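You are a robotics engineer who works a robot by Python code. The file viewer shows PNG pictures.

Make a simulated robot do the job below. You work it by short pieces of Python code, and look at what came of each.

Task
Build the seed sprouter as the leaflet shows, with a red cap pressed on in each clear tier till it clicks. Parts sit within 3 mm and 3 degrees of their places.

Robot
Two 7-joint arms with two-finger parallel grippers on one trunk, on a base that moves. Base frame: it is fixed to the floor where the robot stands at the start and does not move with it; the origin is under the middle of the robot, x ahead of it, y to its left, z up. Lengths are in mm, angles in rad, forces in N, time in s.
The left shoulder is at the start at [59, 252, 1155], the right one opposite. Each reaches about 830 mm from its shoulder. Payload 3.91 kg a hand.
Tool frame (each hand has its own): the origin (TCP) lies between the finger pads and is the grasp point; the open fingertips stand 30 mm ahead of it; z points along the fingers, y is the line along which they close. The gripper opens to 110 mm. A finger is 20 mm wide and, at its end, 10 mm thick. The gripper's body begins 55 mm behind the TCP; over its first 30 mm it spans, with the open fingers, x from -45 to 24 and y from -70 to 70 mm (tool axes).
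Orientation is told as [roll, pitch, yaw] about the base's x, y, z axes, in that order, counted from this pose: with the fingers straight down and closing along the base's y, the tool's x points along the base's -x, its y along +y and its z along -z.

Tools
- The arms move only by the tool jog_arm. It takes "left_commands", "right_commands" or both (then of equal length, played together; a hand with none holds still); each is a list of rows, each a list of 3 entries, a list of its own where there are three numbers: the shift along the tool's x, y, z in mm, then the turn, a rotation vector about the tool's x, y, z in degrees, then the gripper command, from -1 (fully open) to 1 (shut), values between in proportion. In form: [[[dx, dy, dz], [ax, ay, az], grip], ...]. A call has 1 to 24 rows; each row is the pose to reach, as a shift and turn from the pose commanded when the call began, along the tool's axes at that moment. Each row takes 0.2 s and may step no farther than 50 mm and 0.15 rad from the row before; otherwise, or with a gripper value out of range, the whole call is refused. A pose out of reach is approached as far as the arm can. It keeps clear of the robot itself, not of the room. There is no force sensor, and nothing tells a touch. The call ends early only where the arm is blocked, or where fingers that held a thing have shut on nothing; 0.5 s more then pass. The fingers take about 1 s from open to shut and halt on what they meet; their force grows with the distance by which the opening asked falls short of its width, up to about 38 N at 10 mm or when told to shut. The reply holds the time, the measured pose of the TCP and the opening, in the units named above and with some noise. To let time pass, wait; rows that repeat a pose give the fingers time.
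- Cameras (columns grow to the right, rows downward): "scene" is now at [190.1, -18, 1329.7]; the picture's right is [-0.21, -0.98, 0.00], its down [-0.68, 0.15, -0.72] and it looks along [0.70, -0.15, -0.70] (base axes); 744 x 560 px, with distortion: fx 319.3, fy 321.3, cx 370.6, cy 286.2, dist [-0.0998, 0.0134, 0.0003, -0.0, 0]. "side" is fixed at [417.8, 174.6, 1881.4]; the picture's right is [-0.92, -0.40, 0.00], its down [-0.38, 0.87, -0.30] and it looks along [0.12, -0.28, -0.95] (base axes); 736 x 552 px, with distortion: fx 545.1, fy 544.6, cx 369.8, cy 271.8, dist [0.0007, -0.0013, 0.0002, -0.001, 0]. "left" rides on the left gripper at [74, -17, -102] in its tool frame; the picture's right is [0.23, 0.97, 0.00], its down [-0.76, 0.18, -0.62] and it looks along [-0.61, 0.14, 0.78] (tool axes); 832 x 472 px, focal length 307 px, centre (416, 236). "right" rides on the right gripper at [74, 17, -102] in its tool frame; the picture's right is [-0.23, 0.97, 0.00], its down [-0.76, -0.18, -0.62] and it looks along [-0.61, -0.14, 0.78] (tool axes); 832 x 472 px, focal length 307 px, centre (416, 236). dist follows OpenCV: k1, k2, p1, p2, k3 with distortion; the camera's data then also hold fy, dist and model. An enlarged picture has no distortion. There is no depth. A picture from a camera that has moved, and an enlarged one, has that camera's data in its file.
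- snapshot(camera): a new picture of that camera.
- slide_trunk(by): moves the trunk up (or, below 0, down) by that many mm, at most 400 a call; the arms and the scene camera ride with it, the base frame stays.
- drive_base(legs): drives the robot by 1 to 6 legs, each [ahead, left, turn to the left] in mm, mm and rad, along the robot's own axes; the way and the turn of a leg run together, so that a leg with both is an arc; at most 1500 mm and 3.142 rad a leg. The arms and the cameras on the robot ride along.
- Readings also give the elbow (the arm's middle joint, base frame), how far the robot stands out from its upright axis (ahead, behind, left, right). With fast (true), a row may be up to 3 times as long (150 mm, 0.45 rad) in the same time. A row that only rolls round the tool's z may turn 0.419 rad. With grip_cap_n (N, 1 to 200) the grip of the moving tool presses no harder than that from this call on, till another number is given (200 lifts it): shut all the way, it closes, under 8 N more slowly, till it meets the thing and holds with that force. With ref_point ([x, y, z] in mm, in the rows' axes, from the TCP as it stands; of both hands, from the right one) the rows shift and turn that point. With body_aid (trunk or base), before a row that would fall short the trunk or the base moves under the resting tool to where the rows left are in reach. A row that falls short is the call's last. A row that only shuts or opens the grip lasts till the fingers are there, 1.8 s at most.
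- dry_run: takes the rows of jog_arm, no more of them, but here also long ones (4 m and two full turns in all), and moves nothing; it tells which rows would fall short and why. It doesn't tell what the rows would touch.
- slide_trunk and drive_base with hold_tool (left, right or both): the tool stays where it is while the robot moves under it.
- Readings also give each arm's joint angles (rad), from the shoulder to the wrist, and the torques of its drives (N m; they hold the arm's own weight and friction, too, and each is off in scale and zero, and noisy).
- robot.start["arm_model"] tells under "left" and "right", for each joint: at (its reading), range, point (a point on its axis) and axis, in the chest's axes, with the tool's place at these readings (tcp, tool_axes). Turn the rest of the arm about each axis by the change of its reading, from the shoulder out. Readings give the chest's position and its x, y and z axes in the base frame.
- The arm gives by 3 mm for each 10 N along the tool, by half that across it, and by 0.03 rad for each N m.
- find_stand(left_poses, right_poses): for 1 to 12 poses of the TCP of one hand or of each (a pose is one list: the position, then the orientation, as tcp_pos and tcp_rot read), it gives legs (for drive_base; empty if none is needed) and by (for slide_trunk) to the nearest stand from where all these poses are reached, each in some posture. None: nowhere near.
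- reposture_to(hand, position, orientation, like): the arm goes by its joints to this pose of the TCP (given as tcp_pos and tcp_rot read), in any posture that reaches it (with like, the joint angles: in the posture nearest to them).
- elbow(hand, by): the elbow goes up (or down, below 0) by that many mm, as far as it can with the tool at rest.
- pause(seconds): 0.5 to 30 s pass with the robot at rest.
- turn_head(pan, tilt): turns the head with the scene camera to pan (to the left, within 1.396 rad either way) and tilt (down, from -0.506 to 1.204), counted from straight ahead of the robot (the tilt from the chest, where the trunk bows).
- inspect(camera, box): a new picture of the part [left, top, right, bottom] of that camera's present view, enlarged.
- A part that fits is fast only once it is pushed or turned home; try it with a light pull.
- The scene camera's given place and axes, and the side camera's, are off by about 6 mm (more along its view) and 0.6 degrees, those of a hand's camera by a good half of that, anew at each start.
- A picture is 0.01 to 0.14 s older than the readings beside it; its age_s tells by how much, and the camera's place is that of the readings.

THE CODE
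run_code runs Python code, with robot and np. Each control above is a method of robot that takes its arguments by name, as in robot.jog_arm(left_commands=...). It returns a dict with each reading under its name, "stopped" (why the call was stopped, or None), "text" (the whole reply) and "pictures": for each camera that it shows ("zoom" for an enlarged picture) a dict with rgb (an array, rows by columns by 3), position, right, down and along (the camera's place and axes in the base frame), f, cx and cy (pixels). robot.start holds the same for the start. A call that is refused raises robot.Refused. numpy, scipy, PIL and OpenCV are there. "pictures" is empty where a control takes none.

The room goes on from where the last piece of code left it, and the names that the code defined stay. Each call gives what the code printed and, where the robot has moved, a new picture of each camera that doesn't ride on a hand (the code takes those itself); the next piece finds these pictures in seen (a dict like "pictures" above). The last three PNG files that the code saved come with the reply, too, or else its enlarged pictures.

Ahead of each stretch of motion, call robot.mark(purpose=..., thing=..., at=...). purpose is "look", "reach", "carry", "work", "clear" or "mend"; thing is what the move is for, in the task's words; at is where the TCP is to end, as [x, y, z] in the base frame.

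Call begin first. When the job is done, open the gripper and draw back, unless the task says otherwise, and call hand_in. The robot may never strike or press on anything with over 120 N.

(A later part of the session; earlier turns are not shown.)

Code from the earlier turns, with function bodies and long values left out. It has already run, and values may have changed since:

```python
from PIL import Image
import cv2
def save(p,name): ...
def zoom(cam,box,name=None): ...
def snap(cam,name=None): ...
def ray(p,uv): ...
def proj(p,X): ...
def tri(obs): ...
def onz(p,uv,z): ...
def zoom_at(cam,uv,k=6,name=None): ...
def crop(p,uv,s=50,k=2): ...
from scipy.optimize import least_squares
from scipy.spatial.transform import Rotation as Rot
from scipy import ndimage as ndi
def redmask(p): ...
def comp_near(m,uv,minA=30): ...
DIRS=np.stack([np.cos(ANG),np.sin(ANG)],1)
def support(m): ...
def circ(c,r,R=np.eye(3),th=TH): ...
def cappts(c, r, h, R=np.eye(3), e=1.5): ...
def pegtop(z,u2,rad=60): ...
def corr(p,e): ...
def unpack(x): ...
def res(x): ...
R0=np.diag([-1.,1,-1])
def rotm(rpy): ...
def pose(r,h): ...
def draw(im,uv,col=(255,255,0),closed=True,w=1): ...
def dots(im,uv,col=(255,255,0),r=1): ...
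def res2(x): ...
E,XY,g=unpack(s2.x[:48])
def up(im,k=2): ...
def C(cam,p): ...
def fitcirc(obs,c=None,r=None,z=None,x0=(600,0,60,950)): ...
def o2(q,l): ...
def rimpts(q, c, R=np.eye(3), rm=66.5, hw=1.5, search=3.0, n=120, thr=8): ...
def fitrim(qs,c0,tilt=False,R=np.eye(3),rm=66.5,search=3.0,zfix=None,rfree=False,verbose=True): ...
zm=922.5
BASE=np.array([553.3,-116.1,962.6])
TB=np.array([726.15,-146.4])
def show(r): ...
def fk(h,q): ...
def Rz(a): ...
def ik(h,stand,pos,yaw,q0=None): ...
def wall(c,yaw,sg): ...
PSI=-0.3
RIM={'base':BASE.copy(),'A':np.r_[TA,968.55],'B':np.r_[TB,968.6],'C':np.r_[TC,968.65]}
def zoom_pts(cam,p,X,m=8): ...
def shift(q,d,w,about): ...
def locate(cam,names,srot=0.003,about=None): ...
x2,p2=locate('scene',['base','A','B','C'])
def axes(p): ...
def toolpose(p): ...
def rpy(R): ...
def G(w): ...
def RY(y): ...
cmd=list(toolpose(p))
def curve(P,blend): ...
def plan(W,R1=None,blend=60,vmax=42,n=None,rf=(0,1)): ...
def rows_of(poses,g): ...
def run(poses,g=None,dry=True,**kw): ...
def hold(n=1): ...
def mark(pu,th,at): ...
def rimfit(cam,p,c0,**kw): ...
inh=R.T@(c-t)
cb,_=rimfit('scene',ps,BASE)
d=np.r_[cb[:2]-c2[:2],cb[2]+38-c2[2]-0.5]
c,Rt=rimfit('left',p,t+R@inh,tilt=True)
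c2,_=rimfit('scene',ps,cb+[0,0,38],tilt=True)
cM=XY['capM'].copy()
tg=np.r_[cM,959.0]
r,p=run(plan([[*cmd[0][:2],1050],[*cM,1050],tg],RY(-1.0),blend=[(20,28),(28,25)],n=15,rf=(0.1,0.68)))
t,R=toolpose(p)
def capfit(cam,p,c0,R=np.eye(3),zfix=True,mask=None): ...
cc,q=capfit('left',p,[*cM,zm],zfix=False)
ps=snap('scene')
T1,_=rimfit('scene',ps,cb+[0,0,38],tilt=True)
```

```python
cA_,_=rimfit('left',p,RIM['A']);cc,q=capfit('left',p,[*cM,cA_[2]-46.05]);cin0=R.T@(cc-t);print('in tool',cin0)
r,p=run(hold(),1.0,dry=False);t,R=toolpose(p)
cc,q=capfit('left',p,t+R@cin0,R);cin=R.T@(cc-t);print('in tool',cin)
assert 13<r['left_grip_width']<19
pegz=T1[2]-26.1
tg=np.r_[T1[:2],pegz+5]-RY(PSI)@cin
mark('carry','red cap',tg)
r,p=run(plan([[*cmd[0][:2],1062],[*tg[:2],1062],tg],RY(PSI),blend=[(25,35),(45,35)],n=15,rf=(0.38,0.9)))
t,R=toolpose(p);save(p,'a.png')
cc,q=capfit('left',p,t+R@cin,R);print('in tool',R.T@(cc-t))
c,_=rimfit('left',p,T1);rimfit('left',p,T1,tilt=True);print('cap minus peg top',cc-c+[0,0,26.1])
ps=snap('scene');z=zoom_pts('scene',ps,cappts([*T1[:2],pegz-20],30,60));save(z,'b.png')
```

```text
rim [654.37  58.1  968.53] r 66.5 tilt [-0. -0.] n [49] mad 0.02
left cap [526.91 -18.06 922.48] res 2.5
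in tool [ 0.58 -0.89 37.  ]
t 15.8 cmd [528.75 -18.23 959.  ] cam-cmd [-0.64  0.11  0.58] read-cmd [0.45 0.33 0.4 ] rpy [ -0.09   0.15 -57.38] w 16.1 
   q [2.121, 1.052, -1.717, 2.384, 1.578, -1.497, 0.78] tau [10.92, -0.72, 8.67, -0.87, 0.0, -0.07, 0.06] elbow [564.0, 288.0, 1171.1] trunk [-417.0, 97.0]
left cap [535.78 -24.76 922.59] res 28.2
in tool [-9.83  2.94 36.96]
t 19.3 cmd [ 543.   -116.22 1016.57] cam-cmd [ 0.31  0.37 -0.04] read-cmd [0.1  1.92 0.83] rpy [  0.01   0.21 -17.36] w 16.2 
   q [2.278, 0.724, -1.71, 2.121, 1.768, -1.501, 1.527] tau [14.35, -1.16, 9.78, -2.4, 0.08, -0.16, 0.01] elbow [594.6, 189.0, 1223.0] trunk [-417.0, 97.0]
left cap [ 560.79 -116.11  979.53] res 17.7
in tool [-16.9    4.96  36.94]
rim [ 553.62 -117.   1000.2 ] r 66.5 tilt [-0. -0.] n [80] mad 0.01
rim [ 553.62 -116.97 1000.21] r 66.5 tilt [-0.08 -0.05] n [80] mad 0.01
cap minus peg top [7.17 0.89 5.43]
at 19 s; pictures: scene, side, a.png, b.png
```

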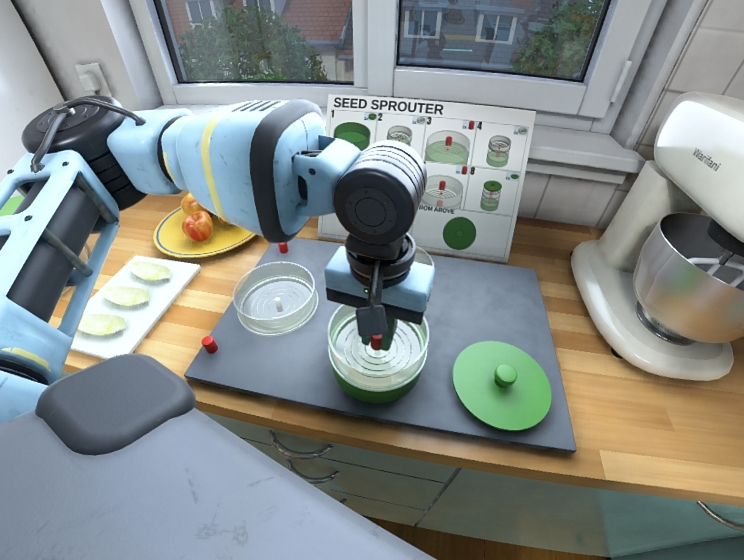

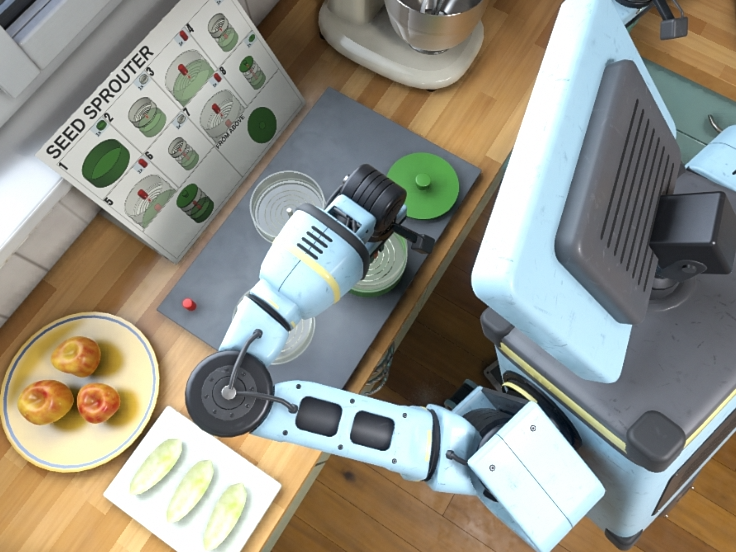

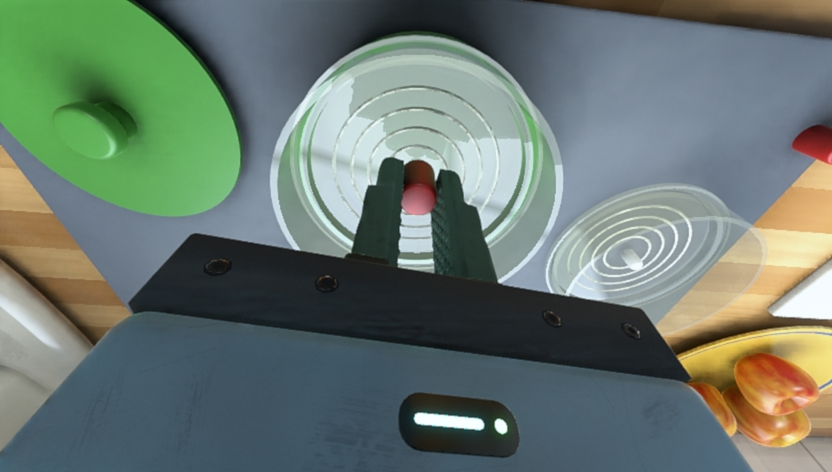

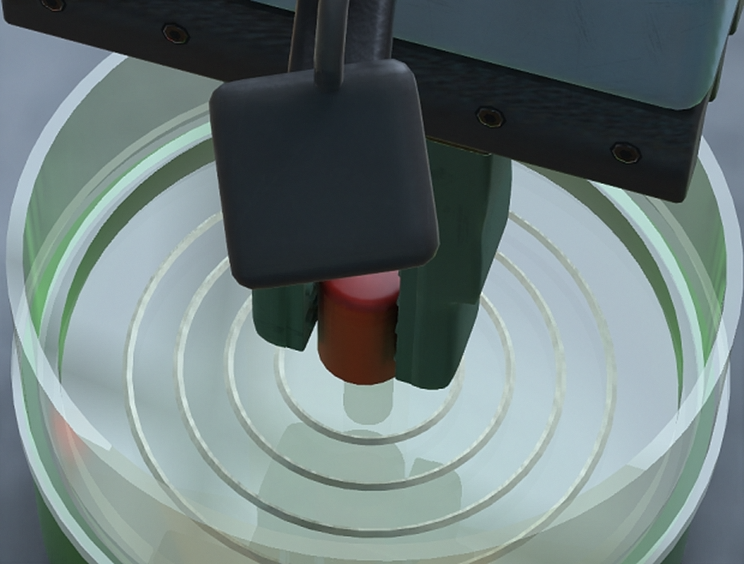

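```python
from scipy.spatial import ConvexHull
def capfit2(cam,p,c0,R=np.eye(3),zfix=True,tilt=False,name=None):
    z=zoom_pts(cam,p,cappts(c0,14,24,R));q=C(cam,z);a=cv2.GaussianBlur(z['rgb'].astype(np.float32),(0,0),1.0)
    red=(a[...,0]-a[...,1])/(a[...,0]+a[...,1]+20)
    x=np.r_[c0,0,0].astype(float)
    def hull(x):
        uv=proj(q,cappts(x[:3],8.97,24.1,Rot.from_rotvec([x[3],x[4],0]).as_matrix()@R));return uv,ConvexHull(uv)
    sc=q['f']/np.linalg.norm(c0-q['position'])
    for it in range(3):
        uv,h=hull(x);V=uv[np.r_[h.vertices,h.vertices[0]]];s=np.r_[0,np.cumsum(np.linalg.norm(np.diff(V,axis=0),axis=1))]
        ss=np.linspace(0,s[-1],100,endpoint=False);Pn=np.stack([np.interp(ss,s,V[:,i]) for i in(0,1)],1)
        N=h.equations[(Pn@h.equations[:,:2].T+h.equations[:,2]).argmax(1),:2];w=sc*(3 if it==0 else 1.2);d=np.arange(-w,w,0.25);e=[]
        for a_,n_ in zip(Pn,N):
            L=a_+np.outer(d,n_);v=ndi.map_coordinates(red,[L[:,1],L[:,0]],order=1);gr=-ndi.gaussian_filter1d(v,4,order=1)*4;i=gr.argmax()
            if gr[i]>0.03 and 2<i<len(d)-3:e.append(L[i])
        e=np.array(e)
        def f(x):
            eq=hull(x)[1].equations
            return np.r_[(e@eq[:,:2].T+eq[:,2]).max(1)/sc,(x[2]-c0[2])*(100 if zfix else 0.01),x[3:]*(1 if tilt else 1e3)]
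        so=least_squares(f,x,loss='cauchy',f_scale=0.2,x_scale=[1,1,1,.05,.05]);x=so.x
    print(cam,'cap',x[:3],'tilt',np.degrees(x[3:]),'n',len(e),'mad mm',np.median(abs(so.fun)).round(2))
    if name:
        im=z['rgb'].copy();uv,h=hull(x);draw(im,uv[h.vertices]);dots(im,e,(0,255,255));Image.fromarray(im).save(name)
    return x[:3]
I3=np.eye(3)
def upR(R): return R@R0.T
cc=capfit2('left',p,t+R@np.array([0.58,0,37.0]),upR(R),name='a.png');print('in tool',R.T@(cc-t),'cap minus peg',cc-c+[0,0,26.1])
c3=capfit2('left',p,cc,upR(R),tilt=True)
cs,_=rimfit('scene',ps,T1)
c4=capfit2('scene',ps,cc-c+cs,upR(R),name='b.png');print('cap minus peg',c4-cs+[0,0,26.1])
```

```text
left cap [ 542.66 -115.92  979.53] tilt [ 0. -0.] n 61 mad mm 0.13
in tool [ 0.45 -0.27 37.  ] cap minus peg [-10.95   1.08   5.43]
left cap [ 542.91 -115.75  979.53] tilt [ 0.5  -1.22] n 62 mad mm 0.05
rim [ 553.31 -116.23 1000.76] r 66.5 tilt [-0.  0.] n [72] mad 0.0
scene cap [ 542.09 -115.56  980.09] tilt [0. 0.] n 34 mad mm 0.14
cap minus peg [-11.21   0.67   5.43]
at 19 s; pictures: a.png, b.png
```

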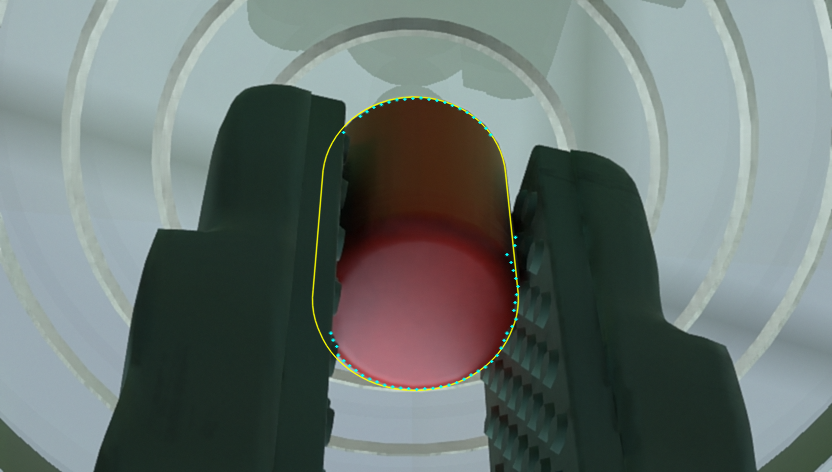

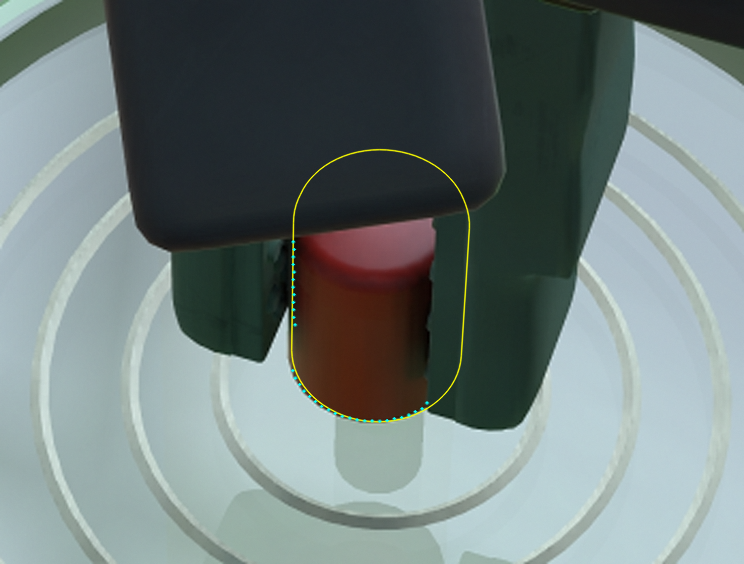

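```python
cin=np.array([0.4,-0.15,37.0])
def capstate(p,T,names=('a.png','b.png')):
    t,R=toolpose(p)
    c,_=rimfit('left',p,T);cc=capfit2('left',p,t+R@cin,upR(R),name=names[0]);d=cc-c+[0,0,26.1]
    print('  in tool',R.T@(cc-t),'| hand: cap minus peg top',d,'| true tcp - cmd',t-c+T-cmd[0])
    ps=snap('scene');cs,_=rimfit('scene',ps,T)
    try:
        c4=capfit2('scene',ps,cc-c+cs,upR(R),name=names[1]);print('  scene: cap minus peg top',c4-cs+[0,0,26.1])
    except Exception as ex: print('  scene: cap not seen')
    return d
tg=cmd[0]+[10.95,-1.0,-3.0]
mark('carry','red cap',tg)
r,p=run(plan([tg],n=3));d=capstate(p,T1)
```

```text
t 20.9 cmd [ 553.95 -117.22 1013.57] cam-cmd [-1.2   0.05  0.6 ] read-cmd [-0.25  1.92  1.53] rpy [ -0.04   0.17 -17.3 ] w 16.2 
   q [2.267, 0.726, -1.712, 2.093, 1.759, -1.503, 1.496] tau [13.77, -0.96, 9.51, -2.54, -0.11, -0.02, 0.0] elbow [594.3, 189.0, 1217.4] trunk [-417.0, 97.0]
rim [ 552.59 -117.39  999.84] r 66.5 tilt [-0. -0.] n [83] mad 0.01
left cap [ 552.1  -117.28  977.17] tilt [-0. -0.] n 62 mad mm 0.1
  in tool [ 0.48 -0.28 37.  ] | hand: cap minus peg top [-0.49  0.11  3.43] | true tcp - cmd [-0.53  1.13  1.47]
rim [ 553.14 -116.3  1000.89] r 66.5 tilt [-0.  0.] n [71] mad 0.01
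scene cap [ 552.25 -116.55  978.22] tilt [ 0. -0.] n 43 mad mm 0.14
  scene: cap minus peg top [-0.89 -0.25  3.43]
at 21 s; pictures: scene, side, a.png, b.png
```

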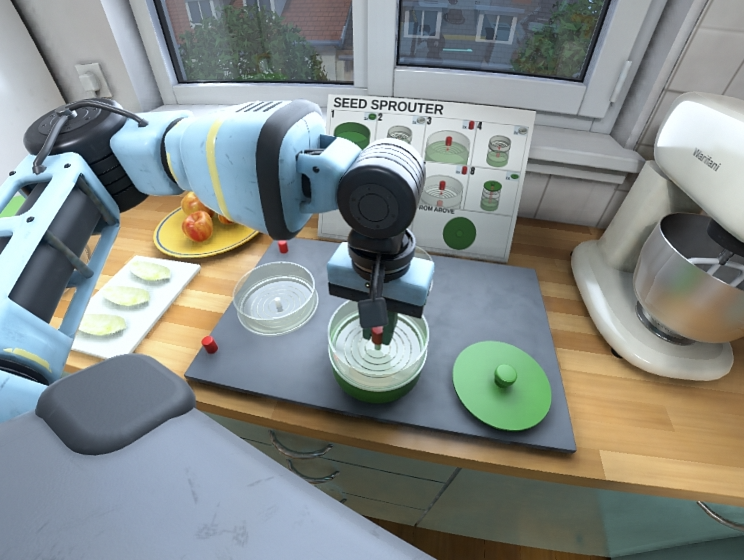

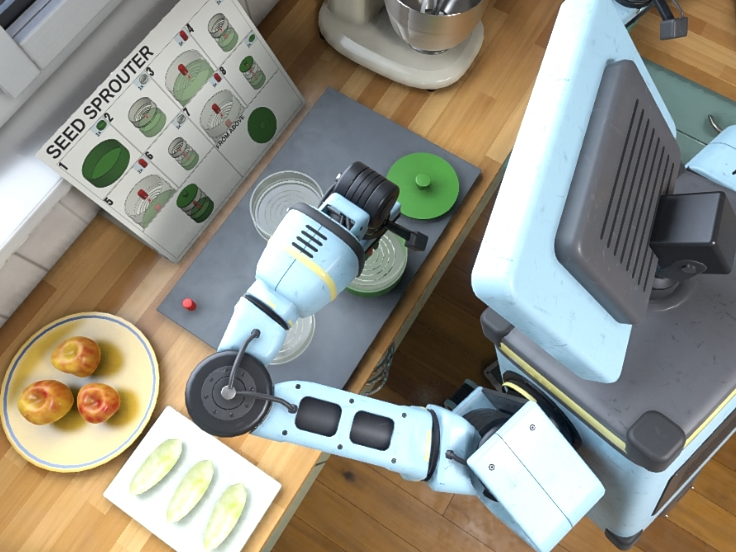

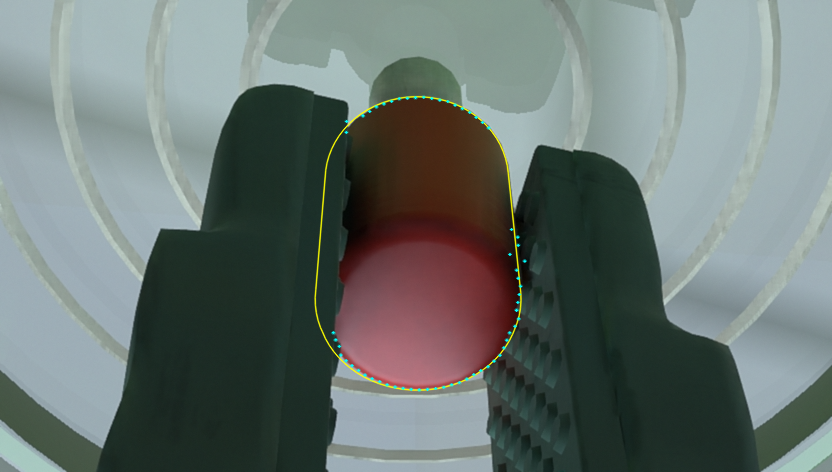

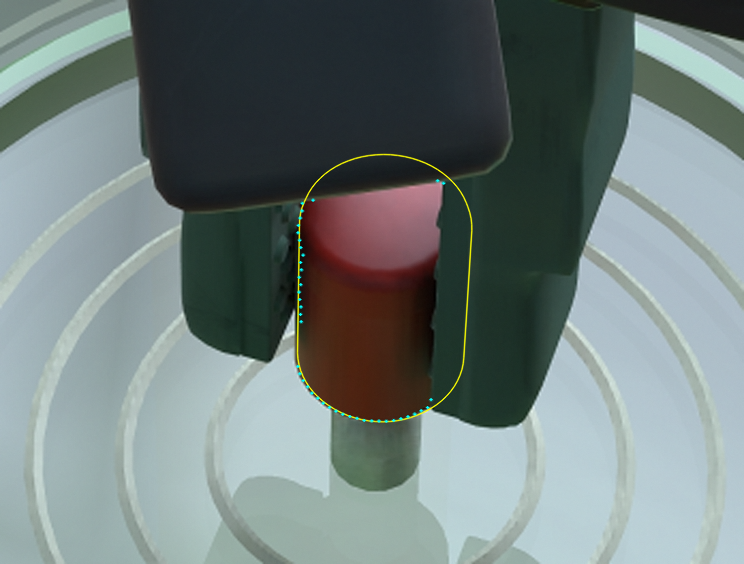

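```python
tg=cmd[0]+[0.6,0,-19.4]
mark('work','red cap',tg)
r,p=run(plan([cmd[0]+[0.6,0,-2.5],tg],blend=1,n=7));d=capstate(p,T1)
```

```text
t 22.6 cmd [ 554.55 -117.22  994.17] cam-cmd [0.12 0.63 1.72] read-cmd [-0.05  1.62  1.73] rpy [  0.15   0.04 -17.36] w 16.2 
   q [2.231, 0.726, -1.733, 2.096, 1.714, -1.48, 1.501] tau [14.08, -0.49, 9.43, -2.09, -0.1, -0.02, 0.08] elbow [597.8, 188.3, 1208.0] trunk [-417.0, 97.0]
rim [ 554.39 -116.57 1000.43] r 66.5 tilt [-0. -0.] n [71] mad 0.01
left cap [ 554.14 -116.65  958.89] tilt [-0. -0.] n 62 mad mm 0.13
  in tool [ 0.46 -0.32 37.  ] | hand: cap minus peg top [ -0.25  -0.07 -15.44] | true tcp - cmd [-1.02  0.9   2.  ]
rim [ 553.78 -116.15 1000.82] r 66.5 tilt [-0.  0.] n [67] mad 0.01
scene cap [ 553.22 -116.24  959.28] tilt [-0. -0.] n 33 mad mm 0.04
  scene: cap minus peg top [ -0.56  -0.09 -15.44]
at 23 s; pictures: scene, side, a.png, b.png
```

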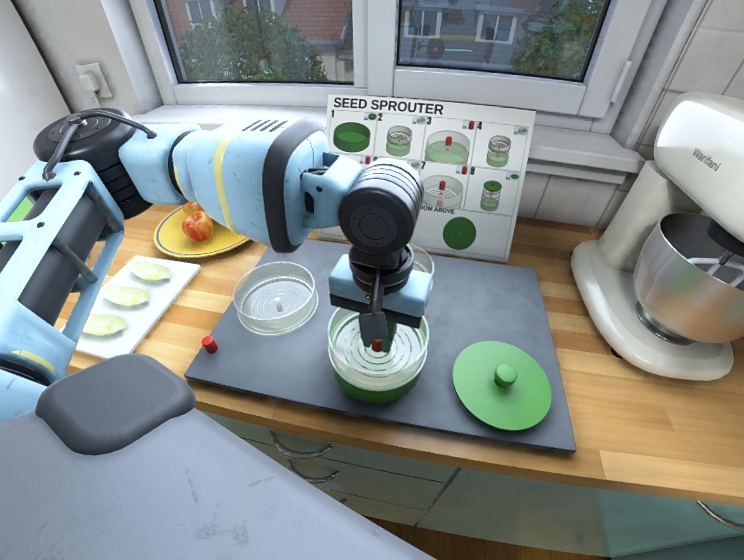

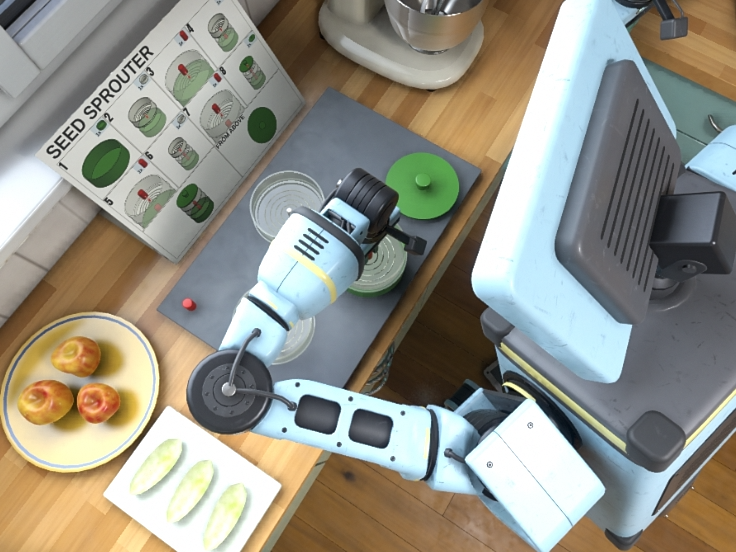

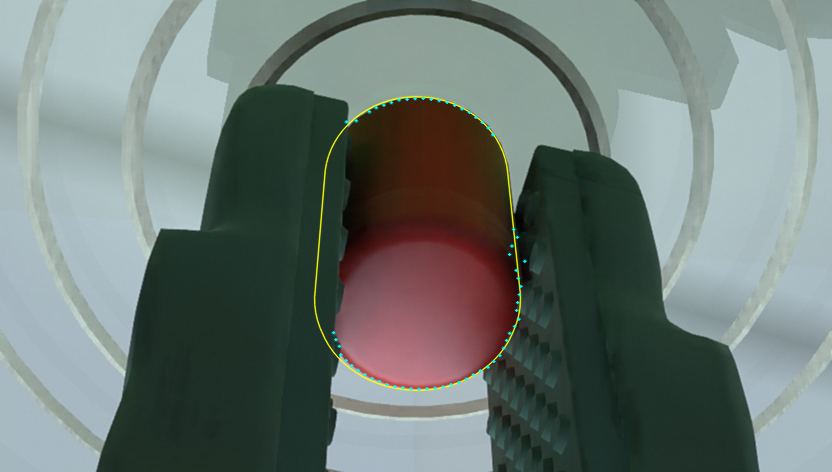

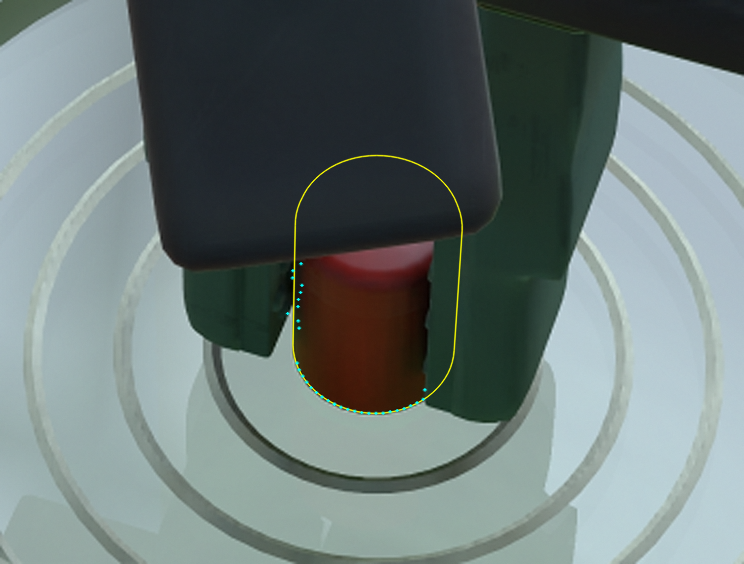

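```python
tg=cmd[0]+[0,0,-7.5]
mark('work','red cap',tg)
r,p=run(plan([tg],n=3));d=capstate(p,T1)
```

```text
t 23.4 cmd [ 554.55 -117.22  986.67] cam-cmd [-1.07  0.81  8.32] read-cmd [-0.15  1.62  9.13] rpy [  0.06  -0.05 -17.3 ] w 16.2 
   q [2.227, 0.726, -1.731, 2.094, 1.709, -1.48, 1.501] tau [7.54, -1.7, 4.23, -1.36, -0.27, 0.55, 0.06] elbow [597.8, 188.3, 1208.0] trunk [-417.0, 97.0]
rim [ 553.21 -116.45  999.72] r 66.5 tilt [-0.  0.] n [72] mad 0.0
left cap [ 553.   -116.57  957.98] tilt [-0. -0.] n 65 mad mm 0.14
  in tool [ 0.44 -0.33 37.  ] | hand: cap minus peg top [ -0.21  -0.12 -15.64] | true tcp - cmd [-1.03  0.95  9.3 ]
rim [ 553.78 -116.14 1000.77] r 66.5 tilt [-0.  0.] n [66] mad 0.01
scene cap [ 553.29 -116.45  959.03] tilt [0. 0.] n 33 mad mm 0.13
  scene: cap minus peg top [ -0.48  -0.31 -15.64]
at 23 s; pictures: scene, side, a.png, b.png
```

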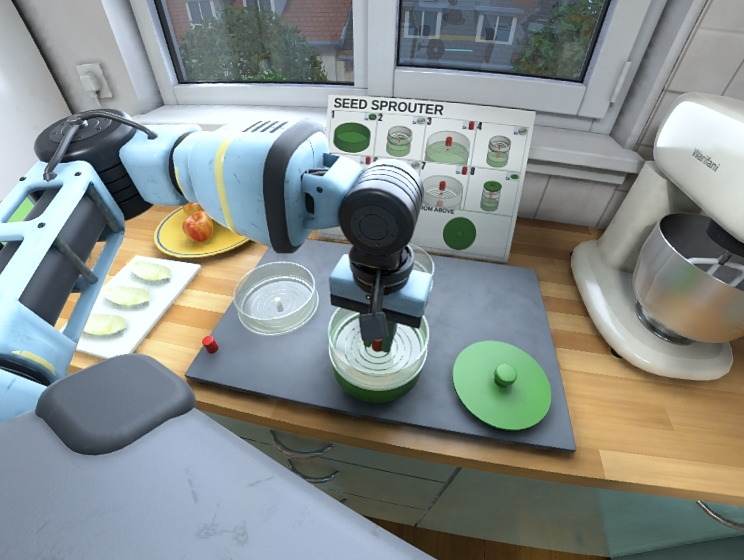

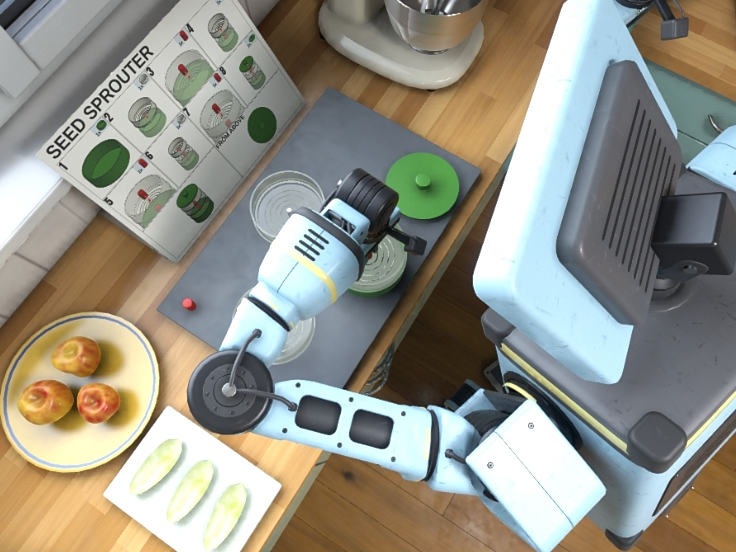

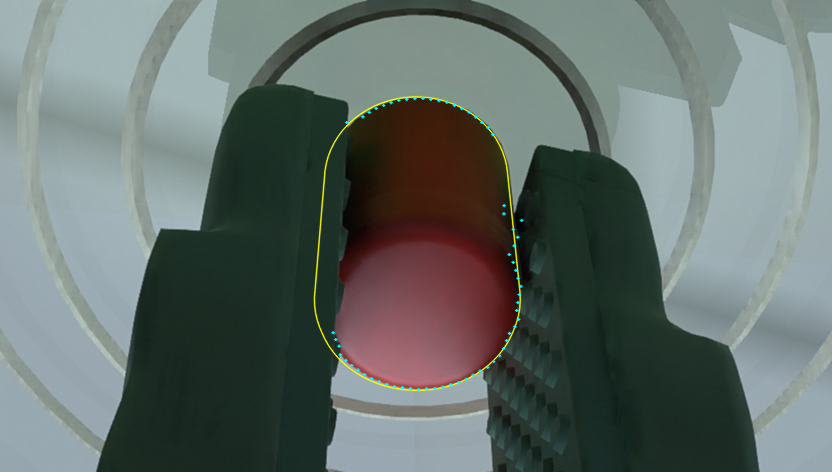

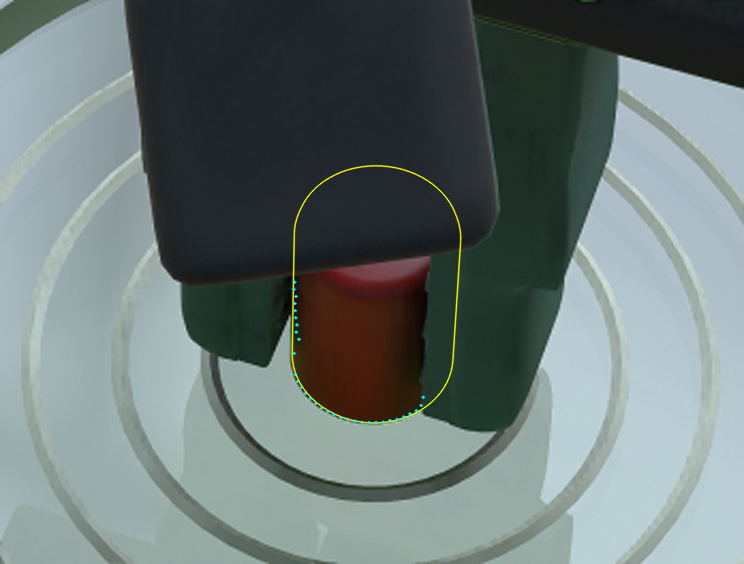

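```python
zseat=cmd[0][2]+7.5
tg=cmd[0]+[0,0,11.5]
mark('work','red cap',tg)
r,p=run(plan([tg],n=3));d=capstate(p,T1+[0,0,3])
```

```text
t 24.4 cmd [ 554.55 -117.22  998.17] cam-cmd [ 0.81  1.98 -0.9 ] read-cmd [-0.15  1.02  0.13] rpy [ -0.01   0.18 -17.25] w 16.2 
   q [2.232, 0.73, -1.724, 2.096, 1.719, -1.485, 1.499] tau [14.64, -0.37, 10.13, -1.83, -0.01, -0.06, 0.06] elbow [595.8, 190.7, 1212.1] trunk [-417.0, 97.0]
rim [ 555.06 -115.24 1001.93] r 66.5 tilt [-0.  0.] n [75] mad 0.02
left cap [ 554.74 -115.35  960.27] tilt [ 0. -0.] n 64 mad mm 0.15
  in tool [ 0.44 -0.28 37.  ] | hand: cap minus peg top [ -0.32  -0.11 -15.57] | true tcp - cmd [-1.    0.9   0.87]
rim [ 554.52 -115.79 1003.47] r 66.5 tilt [-0.  0.] n [68] mad 0.09
scene cap [ 553.8  -116.23  961.8 ] tilt [0. 0.] n 34 mad mm 0.16
  scene: cap minus peg top [ -0.72  -0.44 -15.57]
at 24 s; pictures: scene, side, a.png, b.png
```

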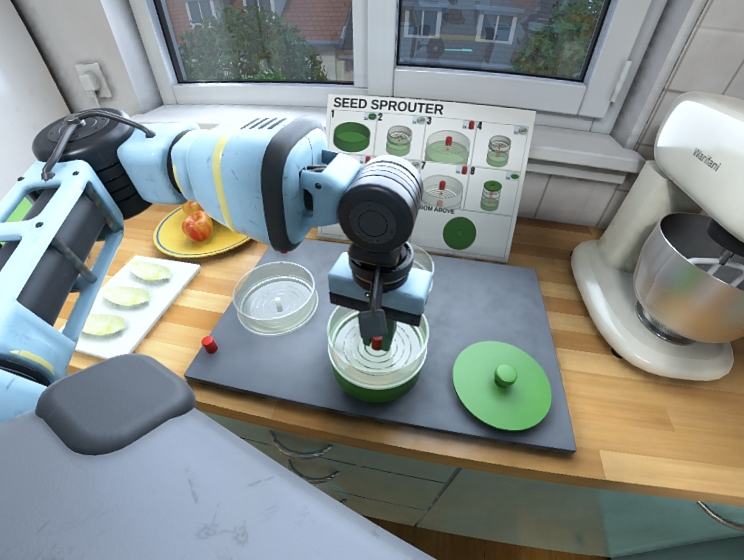

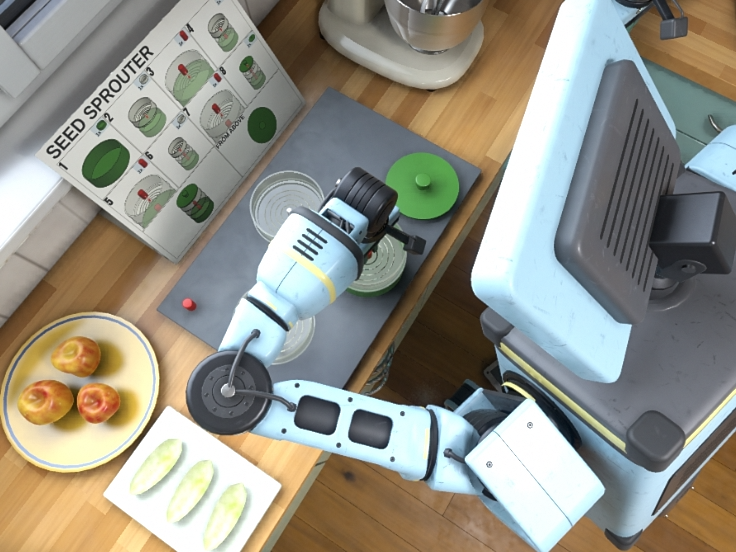

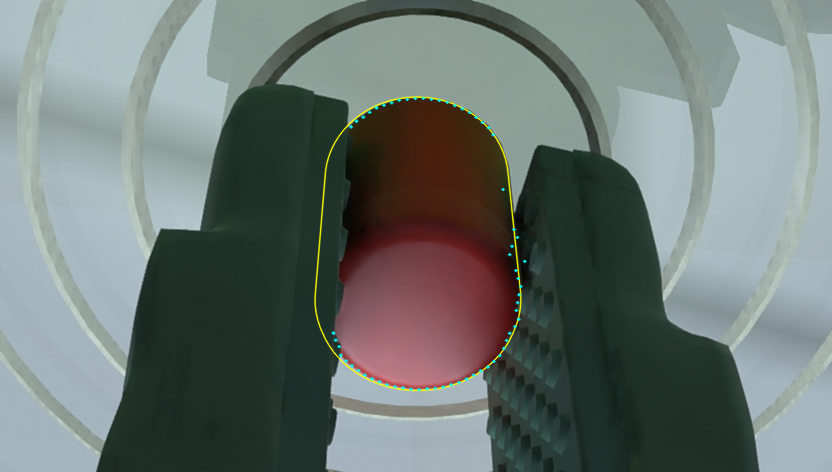

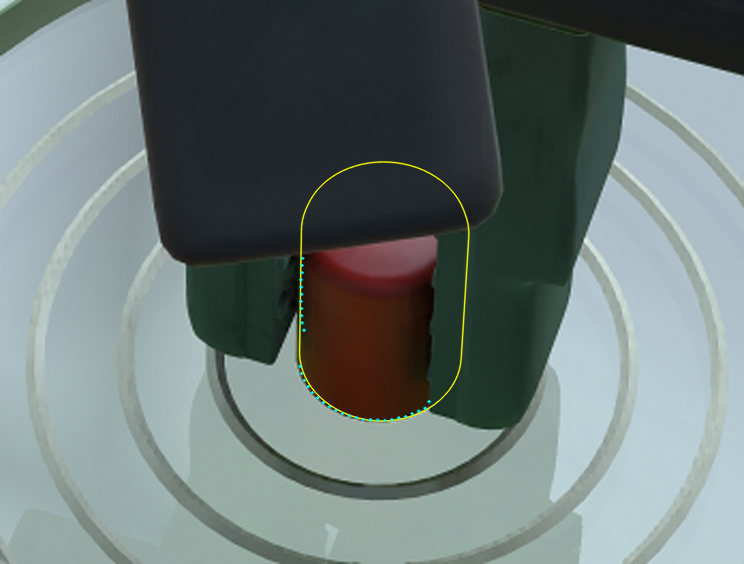

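```python
tg=np.r_[cmd[0][0]-0.5,cmd[0][1],zseat-0.5]
mark('work','red cap',tg)
r,p=run(plan([tg],n=2))
mark('clear','red cap',tg)
r,p=run(hold(),G(30),dry=False)
gB=wall(TB,PSI,1)-[0.3,0.6];tg=np.r_[gB,970.5]
mark('reach','clear tier',tg)
r,p=run(plan([[*cmd[0][:2],1060],[*gB,1060],tg],blend=[(35,60),(80,42)],vmax=35))
save(p,'a.png');t,R=toolpose(p)
c,_=rimfit('left',p,RIM['B']);print('in hand',R.T@(c-t))
ps=snap('scene');T1,_=rimfit('scene',ps,T1,tilt=True)
save(zoom_pts('scene',ps,np.vstack([circ(T1,75),circ(BASE-[0,0,40],70)])),'b.png')
```

```text
t 25.0 cmd [ 554.05 -117.22  993.67] cam-cmd [0.46 1.05 1.31] read-cmd [0.75 2.42 2.33] rpy [  0.01   0.1  -17.26] w 16.2 
   q [2.225, 0.73, -1.726, 2.096, 1.71, -1.484, 1.501] tau [12.86, -1.18, 8.71, -1.47, -0.12, 0.07, 0.09] elbow [597.2, 191.2, 1208.6] trunk [-417.0, 97.0]
t 25.6 cmd [ 554.05 -117.22  993.67] cam-cmd [ 0.16  0.98 -0.05] read-cmd [0.35 0.42 1.03] rpy [  0.09   0.01 -17.23] w 30.2 
   q [2.225, 0.728, -1.728, 2.1, 1.707, -1.482, 1.504] tau [13.91, -0.46, 9.75, -2.03, 0.07, -0.01, 0.0] elbow [596.6, 187.1, 1206.5] trunk [-417.0, 97.0]
t 28.8 cmd [745.44 -83.66 970.5 ] cam-cmd [ 0.31  2.61 -0.54] read-cmd [-0.34  1.86 -0.8 ] rpy [  0.07  -0.03 -17.35] w 30.2 
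   q [2.131, 0.737, -1.744, 1.47, 1.672, -1.494, 0.873] tau [18.04, -0.61, 10.38, -1.9, 0.04, -0.17, 0.03] elbow [600.6, 189.1, 1178.7] trunk [-417.0, 97.0]
rim [ 726.2  -145.39  968.44] r 66.5 tilt [-0. -0.] n [63] mad 0.1
in hand [ -0.52 -67.25   1.45]
rim [ 554.55 -115.66 1000.91] r 66.5 tilt [-0.05  0.07] n [117] mad 0.0
at 29 s; pictures: scene, side, a.png, b.png
```

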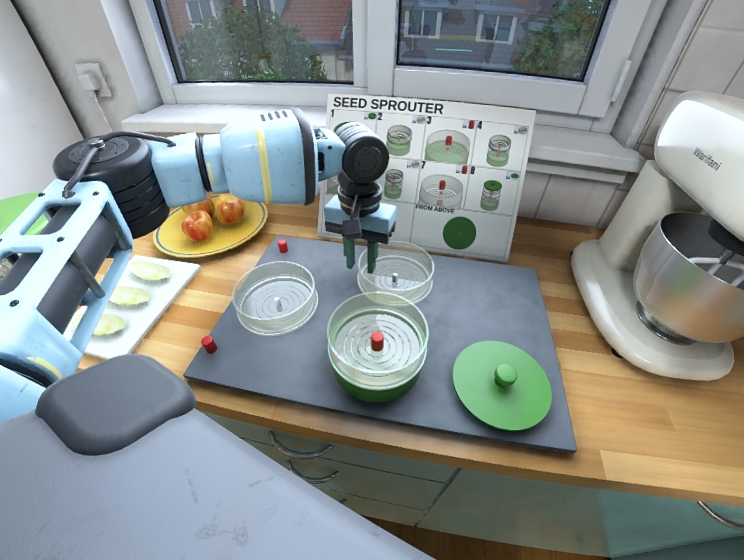

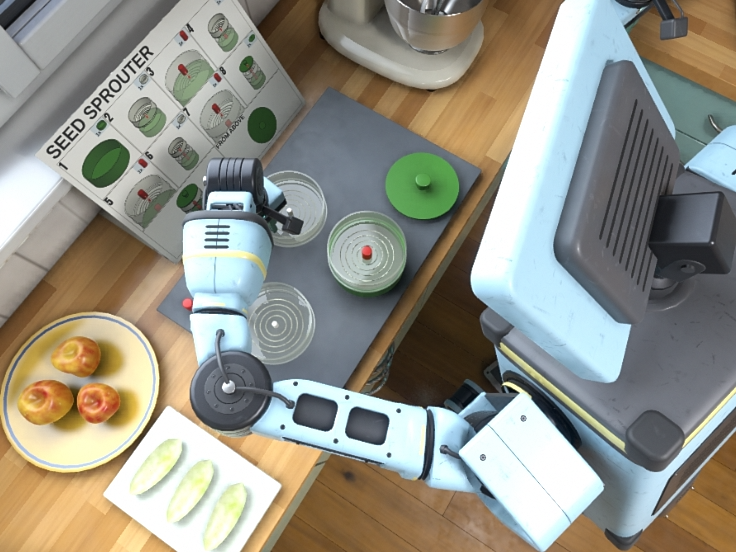

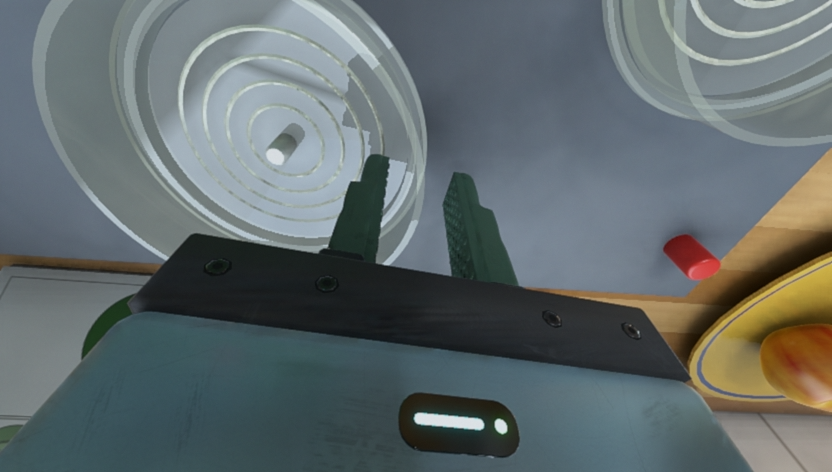

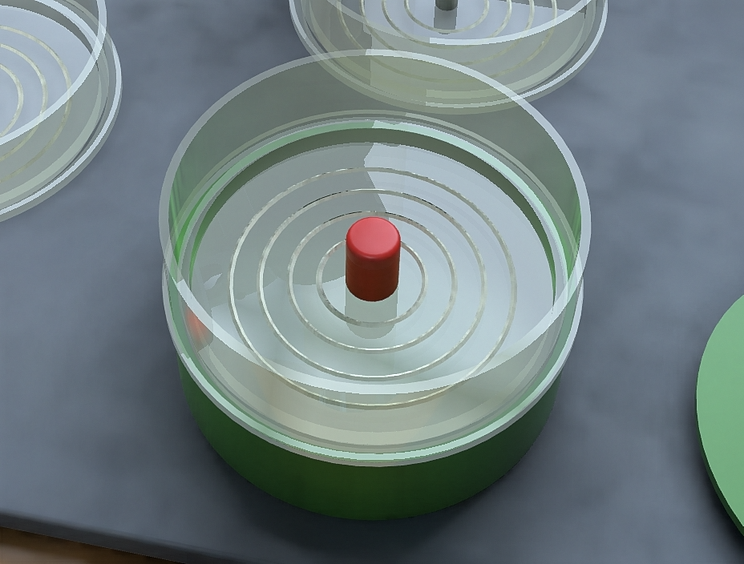

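```python
def basefit(cam,p,c0=None):
    c0=np.r_[BASE[:2],zm] if c0 is None else c0
    z=zoom_pts(cam,p,circ(c0,72));q=C(cam,z);a=cv2.GaussianBlur(z['rgb'].astype(np.float32),(0,0),0.8);gn=(a[...,1]-a[...,2])/(a[...,1]+a[...,2]+10)
    a0=np.arctan2(*(q['position']-c0)[[1,0]]);dr=np.arange(-4,4,0.1);obs=[]
    for th in a0+np.linspace(-1.1,1.1,50):
        uv=proj(q,c0+np.outer(68+dr,[np.cos(th),np.sin(th),0]));v=ndi.map_coordinates(gn,[uv[:,1],uv[:,0]],order=1);gr=-ndi.gaussian_filter1d(v,2,order=1);i=gr.argmax()
        if gr[i]>0.01: obs.append(onz(q,uv[i],c0[2])[:2])
    obs=np.array(obs);s=least_squares(lambda x:np.linalg.norm(obs-x,axis=1)-67.95,c0[:2],loss='cauchy',f_scale=.2);print('base foot',s.x,len(obs),np.median(abs(s.fun)).round(2));return s.x
basefit('scene',ps);rimfit('scene',ps,RIM['A'])
r,p=run(hold(),1.0,dry=False);t,R=toolpose(p)
c,Rt=rimfit('left',p,RIM['B'],tilt=True);inh=R.T@(c-t);print('in hand',inh)
assert 0.5<=r['left_grip_width']<6 and np.linalg.norm(inh-[0,-66.2,1.5])<2
aim=(BASE[:2]+T1[:2])/2
tg=np.r_[aim-[0,0.8],T1[2]+46+7]-cmd[1]@inh
mark('carry','clear tier',tg-[0,0,16])
r,p=run(plan([[*cmd[0][:2],1080],[*tg[:2],1080],tg],blend=[(55,55),(50,20)],vmax=34))
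save(p,'a.png');t,R=toolpose(p)
c,Rt=rimfit('left',p,t+R@inh,tilt=True);print('in hand',R.T@(c-t))
ps=snap('scene');c2,_=rimfit('scene',ps,c,tilt=True);cb,_=rimfit('scene',ps,T1,search=1.5)
save(zoom_pts('scene',ps,np.vstack([circ(c,75),circ(BASE-[0,0,40],70)])),'b.png')
```

```text
base foot [ 554.83 -115.62] 50 0.07
rim [656.03  58.75 968.34] r 66.5 tilt [-0. -0.] n [118] mad 0.0
t 29.6 cmd [745.44 -83.66 970.5 ] cam-cmd [ 0.53  2.64 -0.32] read-cmd [-0.24  1.86 -0.5 ] rpy [  0.03  -0.05 -17.26] w 3.3 
   q [2.131, 0.737, -1.742, 1.47, 1.672, -1.492, 0.874] tau [17.43, -0.38, 9.95, -1.46, 0.06, -0.14, 0.02] elbow [600.6, 189.1, 1178.7] trunk [-417.0, 97.0]
rim [ 725.95 -144.16  968.81] r 66.5 tilt [ 0.06 -0.33] n [54] mad 0.01
in hand [  0.39 -66.24   1.34]
t 32.6 cmd [ 573.87  -53.52 1055.25] cam-cmd [-1.45 -0.03 -0.24] read-cmd [-1.97  0.62  0.15] rpy [  0.28   0.05 -17.34] w 3.0 
   q [2.361, 0.927, -1.677, 2.145, 1.845, -1.609, 1.365] tau [12.92, -1.66, 9.86, -2.88, -0.07, 0.07, 0.01] elbow [570.6, 252.6, 1227.3] trunk [-417.0, 97.0]
rim [ 552.08 -116.6  1053.2 ] r 66.5 tilt [ 0.36 -0.37] n [47] mad 0.03
in hand [  0.62 -66.27   1.49]
rim [ 551.49 -115.17 1054.48] r 66.5 tilt [0.21 0.03] n [86] mad 0.01
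rim [ 554.47 -115.65 1000.82] r 66.5 tilt [-0.  0.] n [94] mad 0.1
at 33 s; pictures: scene, side, a.png, b.png
```

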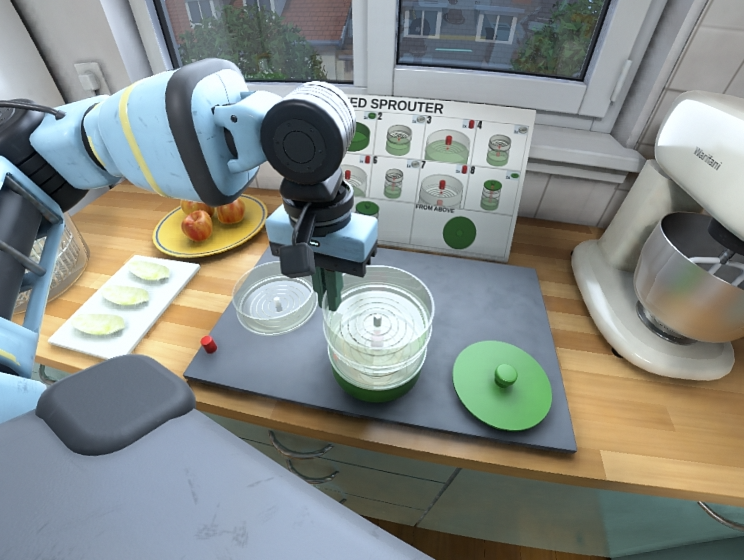

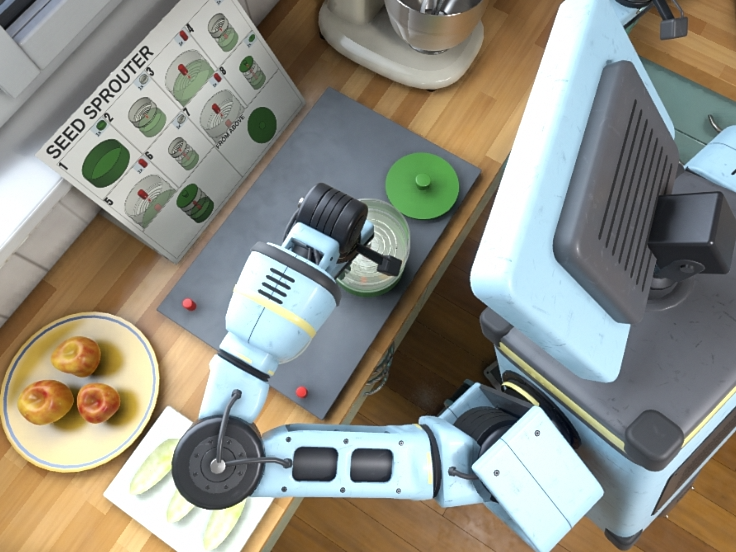

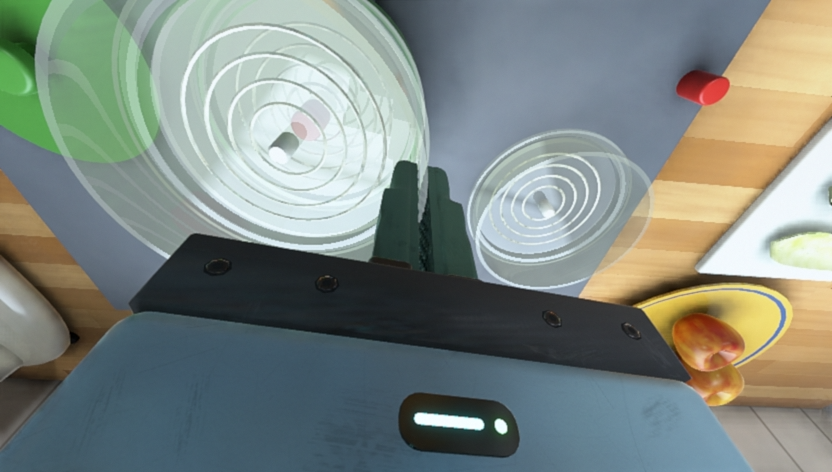

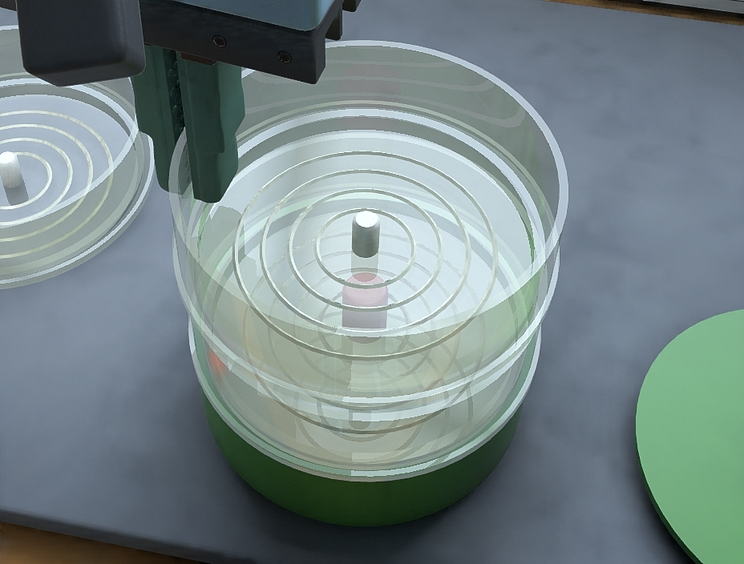

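```python
d=np.r_[cb[:2]-c2[:2]+[0.2,0],cb[2]+38-c2[2]-1.6];print(d)
mark('carry','clear tier',cmd[0]+d)
r,p=run(plan([cmd[0]+[d[0],d[1],-3],cmd[0]+d],blend=2,n=7))
t,R=toolpose(p);c,Rt=rimfit('left',p,t+R@inh,tilt=True);print('in hand',R.T@(c-t))
ps=snap('scene');T2,_=rimfit('scene',ps,cb+[0,0,38],tilt=True);basefit('scene',ps)
save(zoom_pts('scene',ps,np.vstack([circ(c,75),circ(BASE-[0,0,40],70)])),'b.png')
```

```text
[  3.18  -0.49 -17.26]
t 34.2 cmd [ 577.05  -54.01 1037.99] cam-cmd [-0.24  0.86  4.14] read-cmd [-1.05  0.71  5.41] rpy [ -0.48  -0.89 -17.35] w 3.0 
   q [2.33, 0.939, -1.686, 2.152, 1.796, -1.578, 1.354] tau [9.34, -2.94, 6.83, -2.24, -0.01, 0.21, 0.11] elbow [573.1, 258.6, 1219.3] trunk [-417.0, 97.0]
rim [ 556.36 -116.11 1041.44] r 66.5 tilt [-0.86 -0.95] n [43] mad 0.01
in hand [  0.76 -66.2    1.23]
rim [ 556.33 -115.04 1042.08] r 66.5 tilt [-0.86 -0.62] n [84] mad 0.01
base foot [ 555.66 -115.45] 50 0.07
at 34 s; pictures: scene, side, b.png
```

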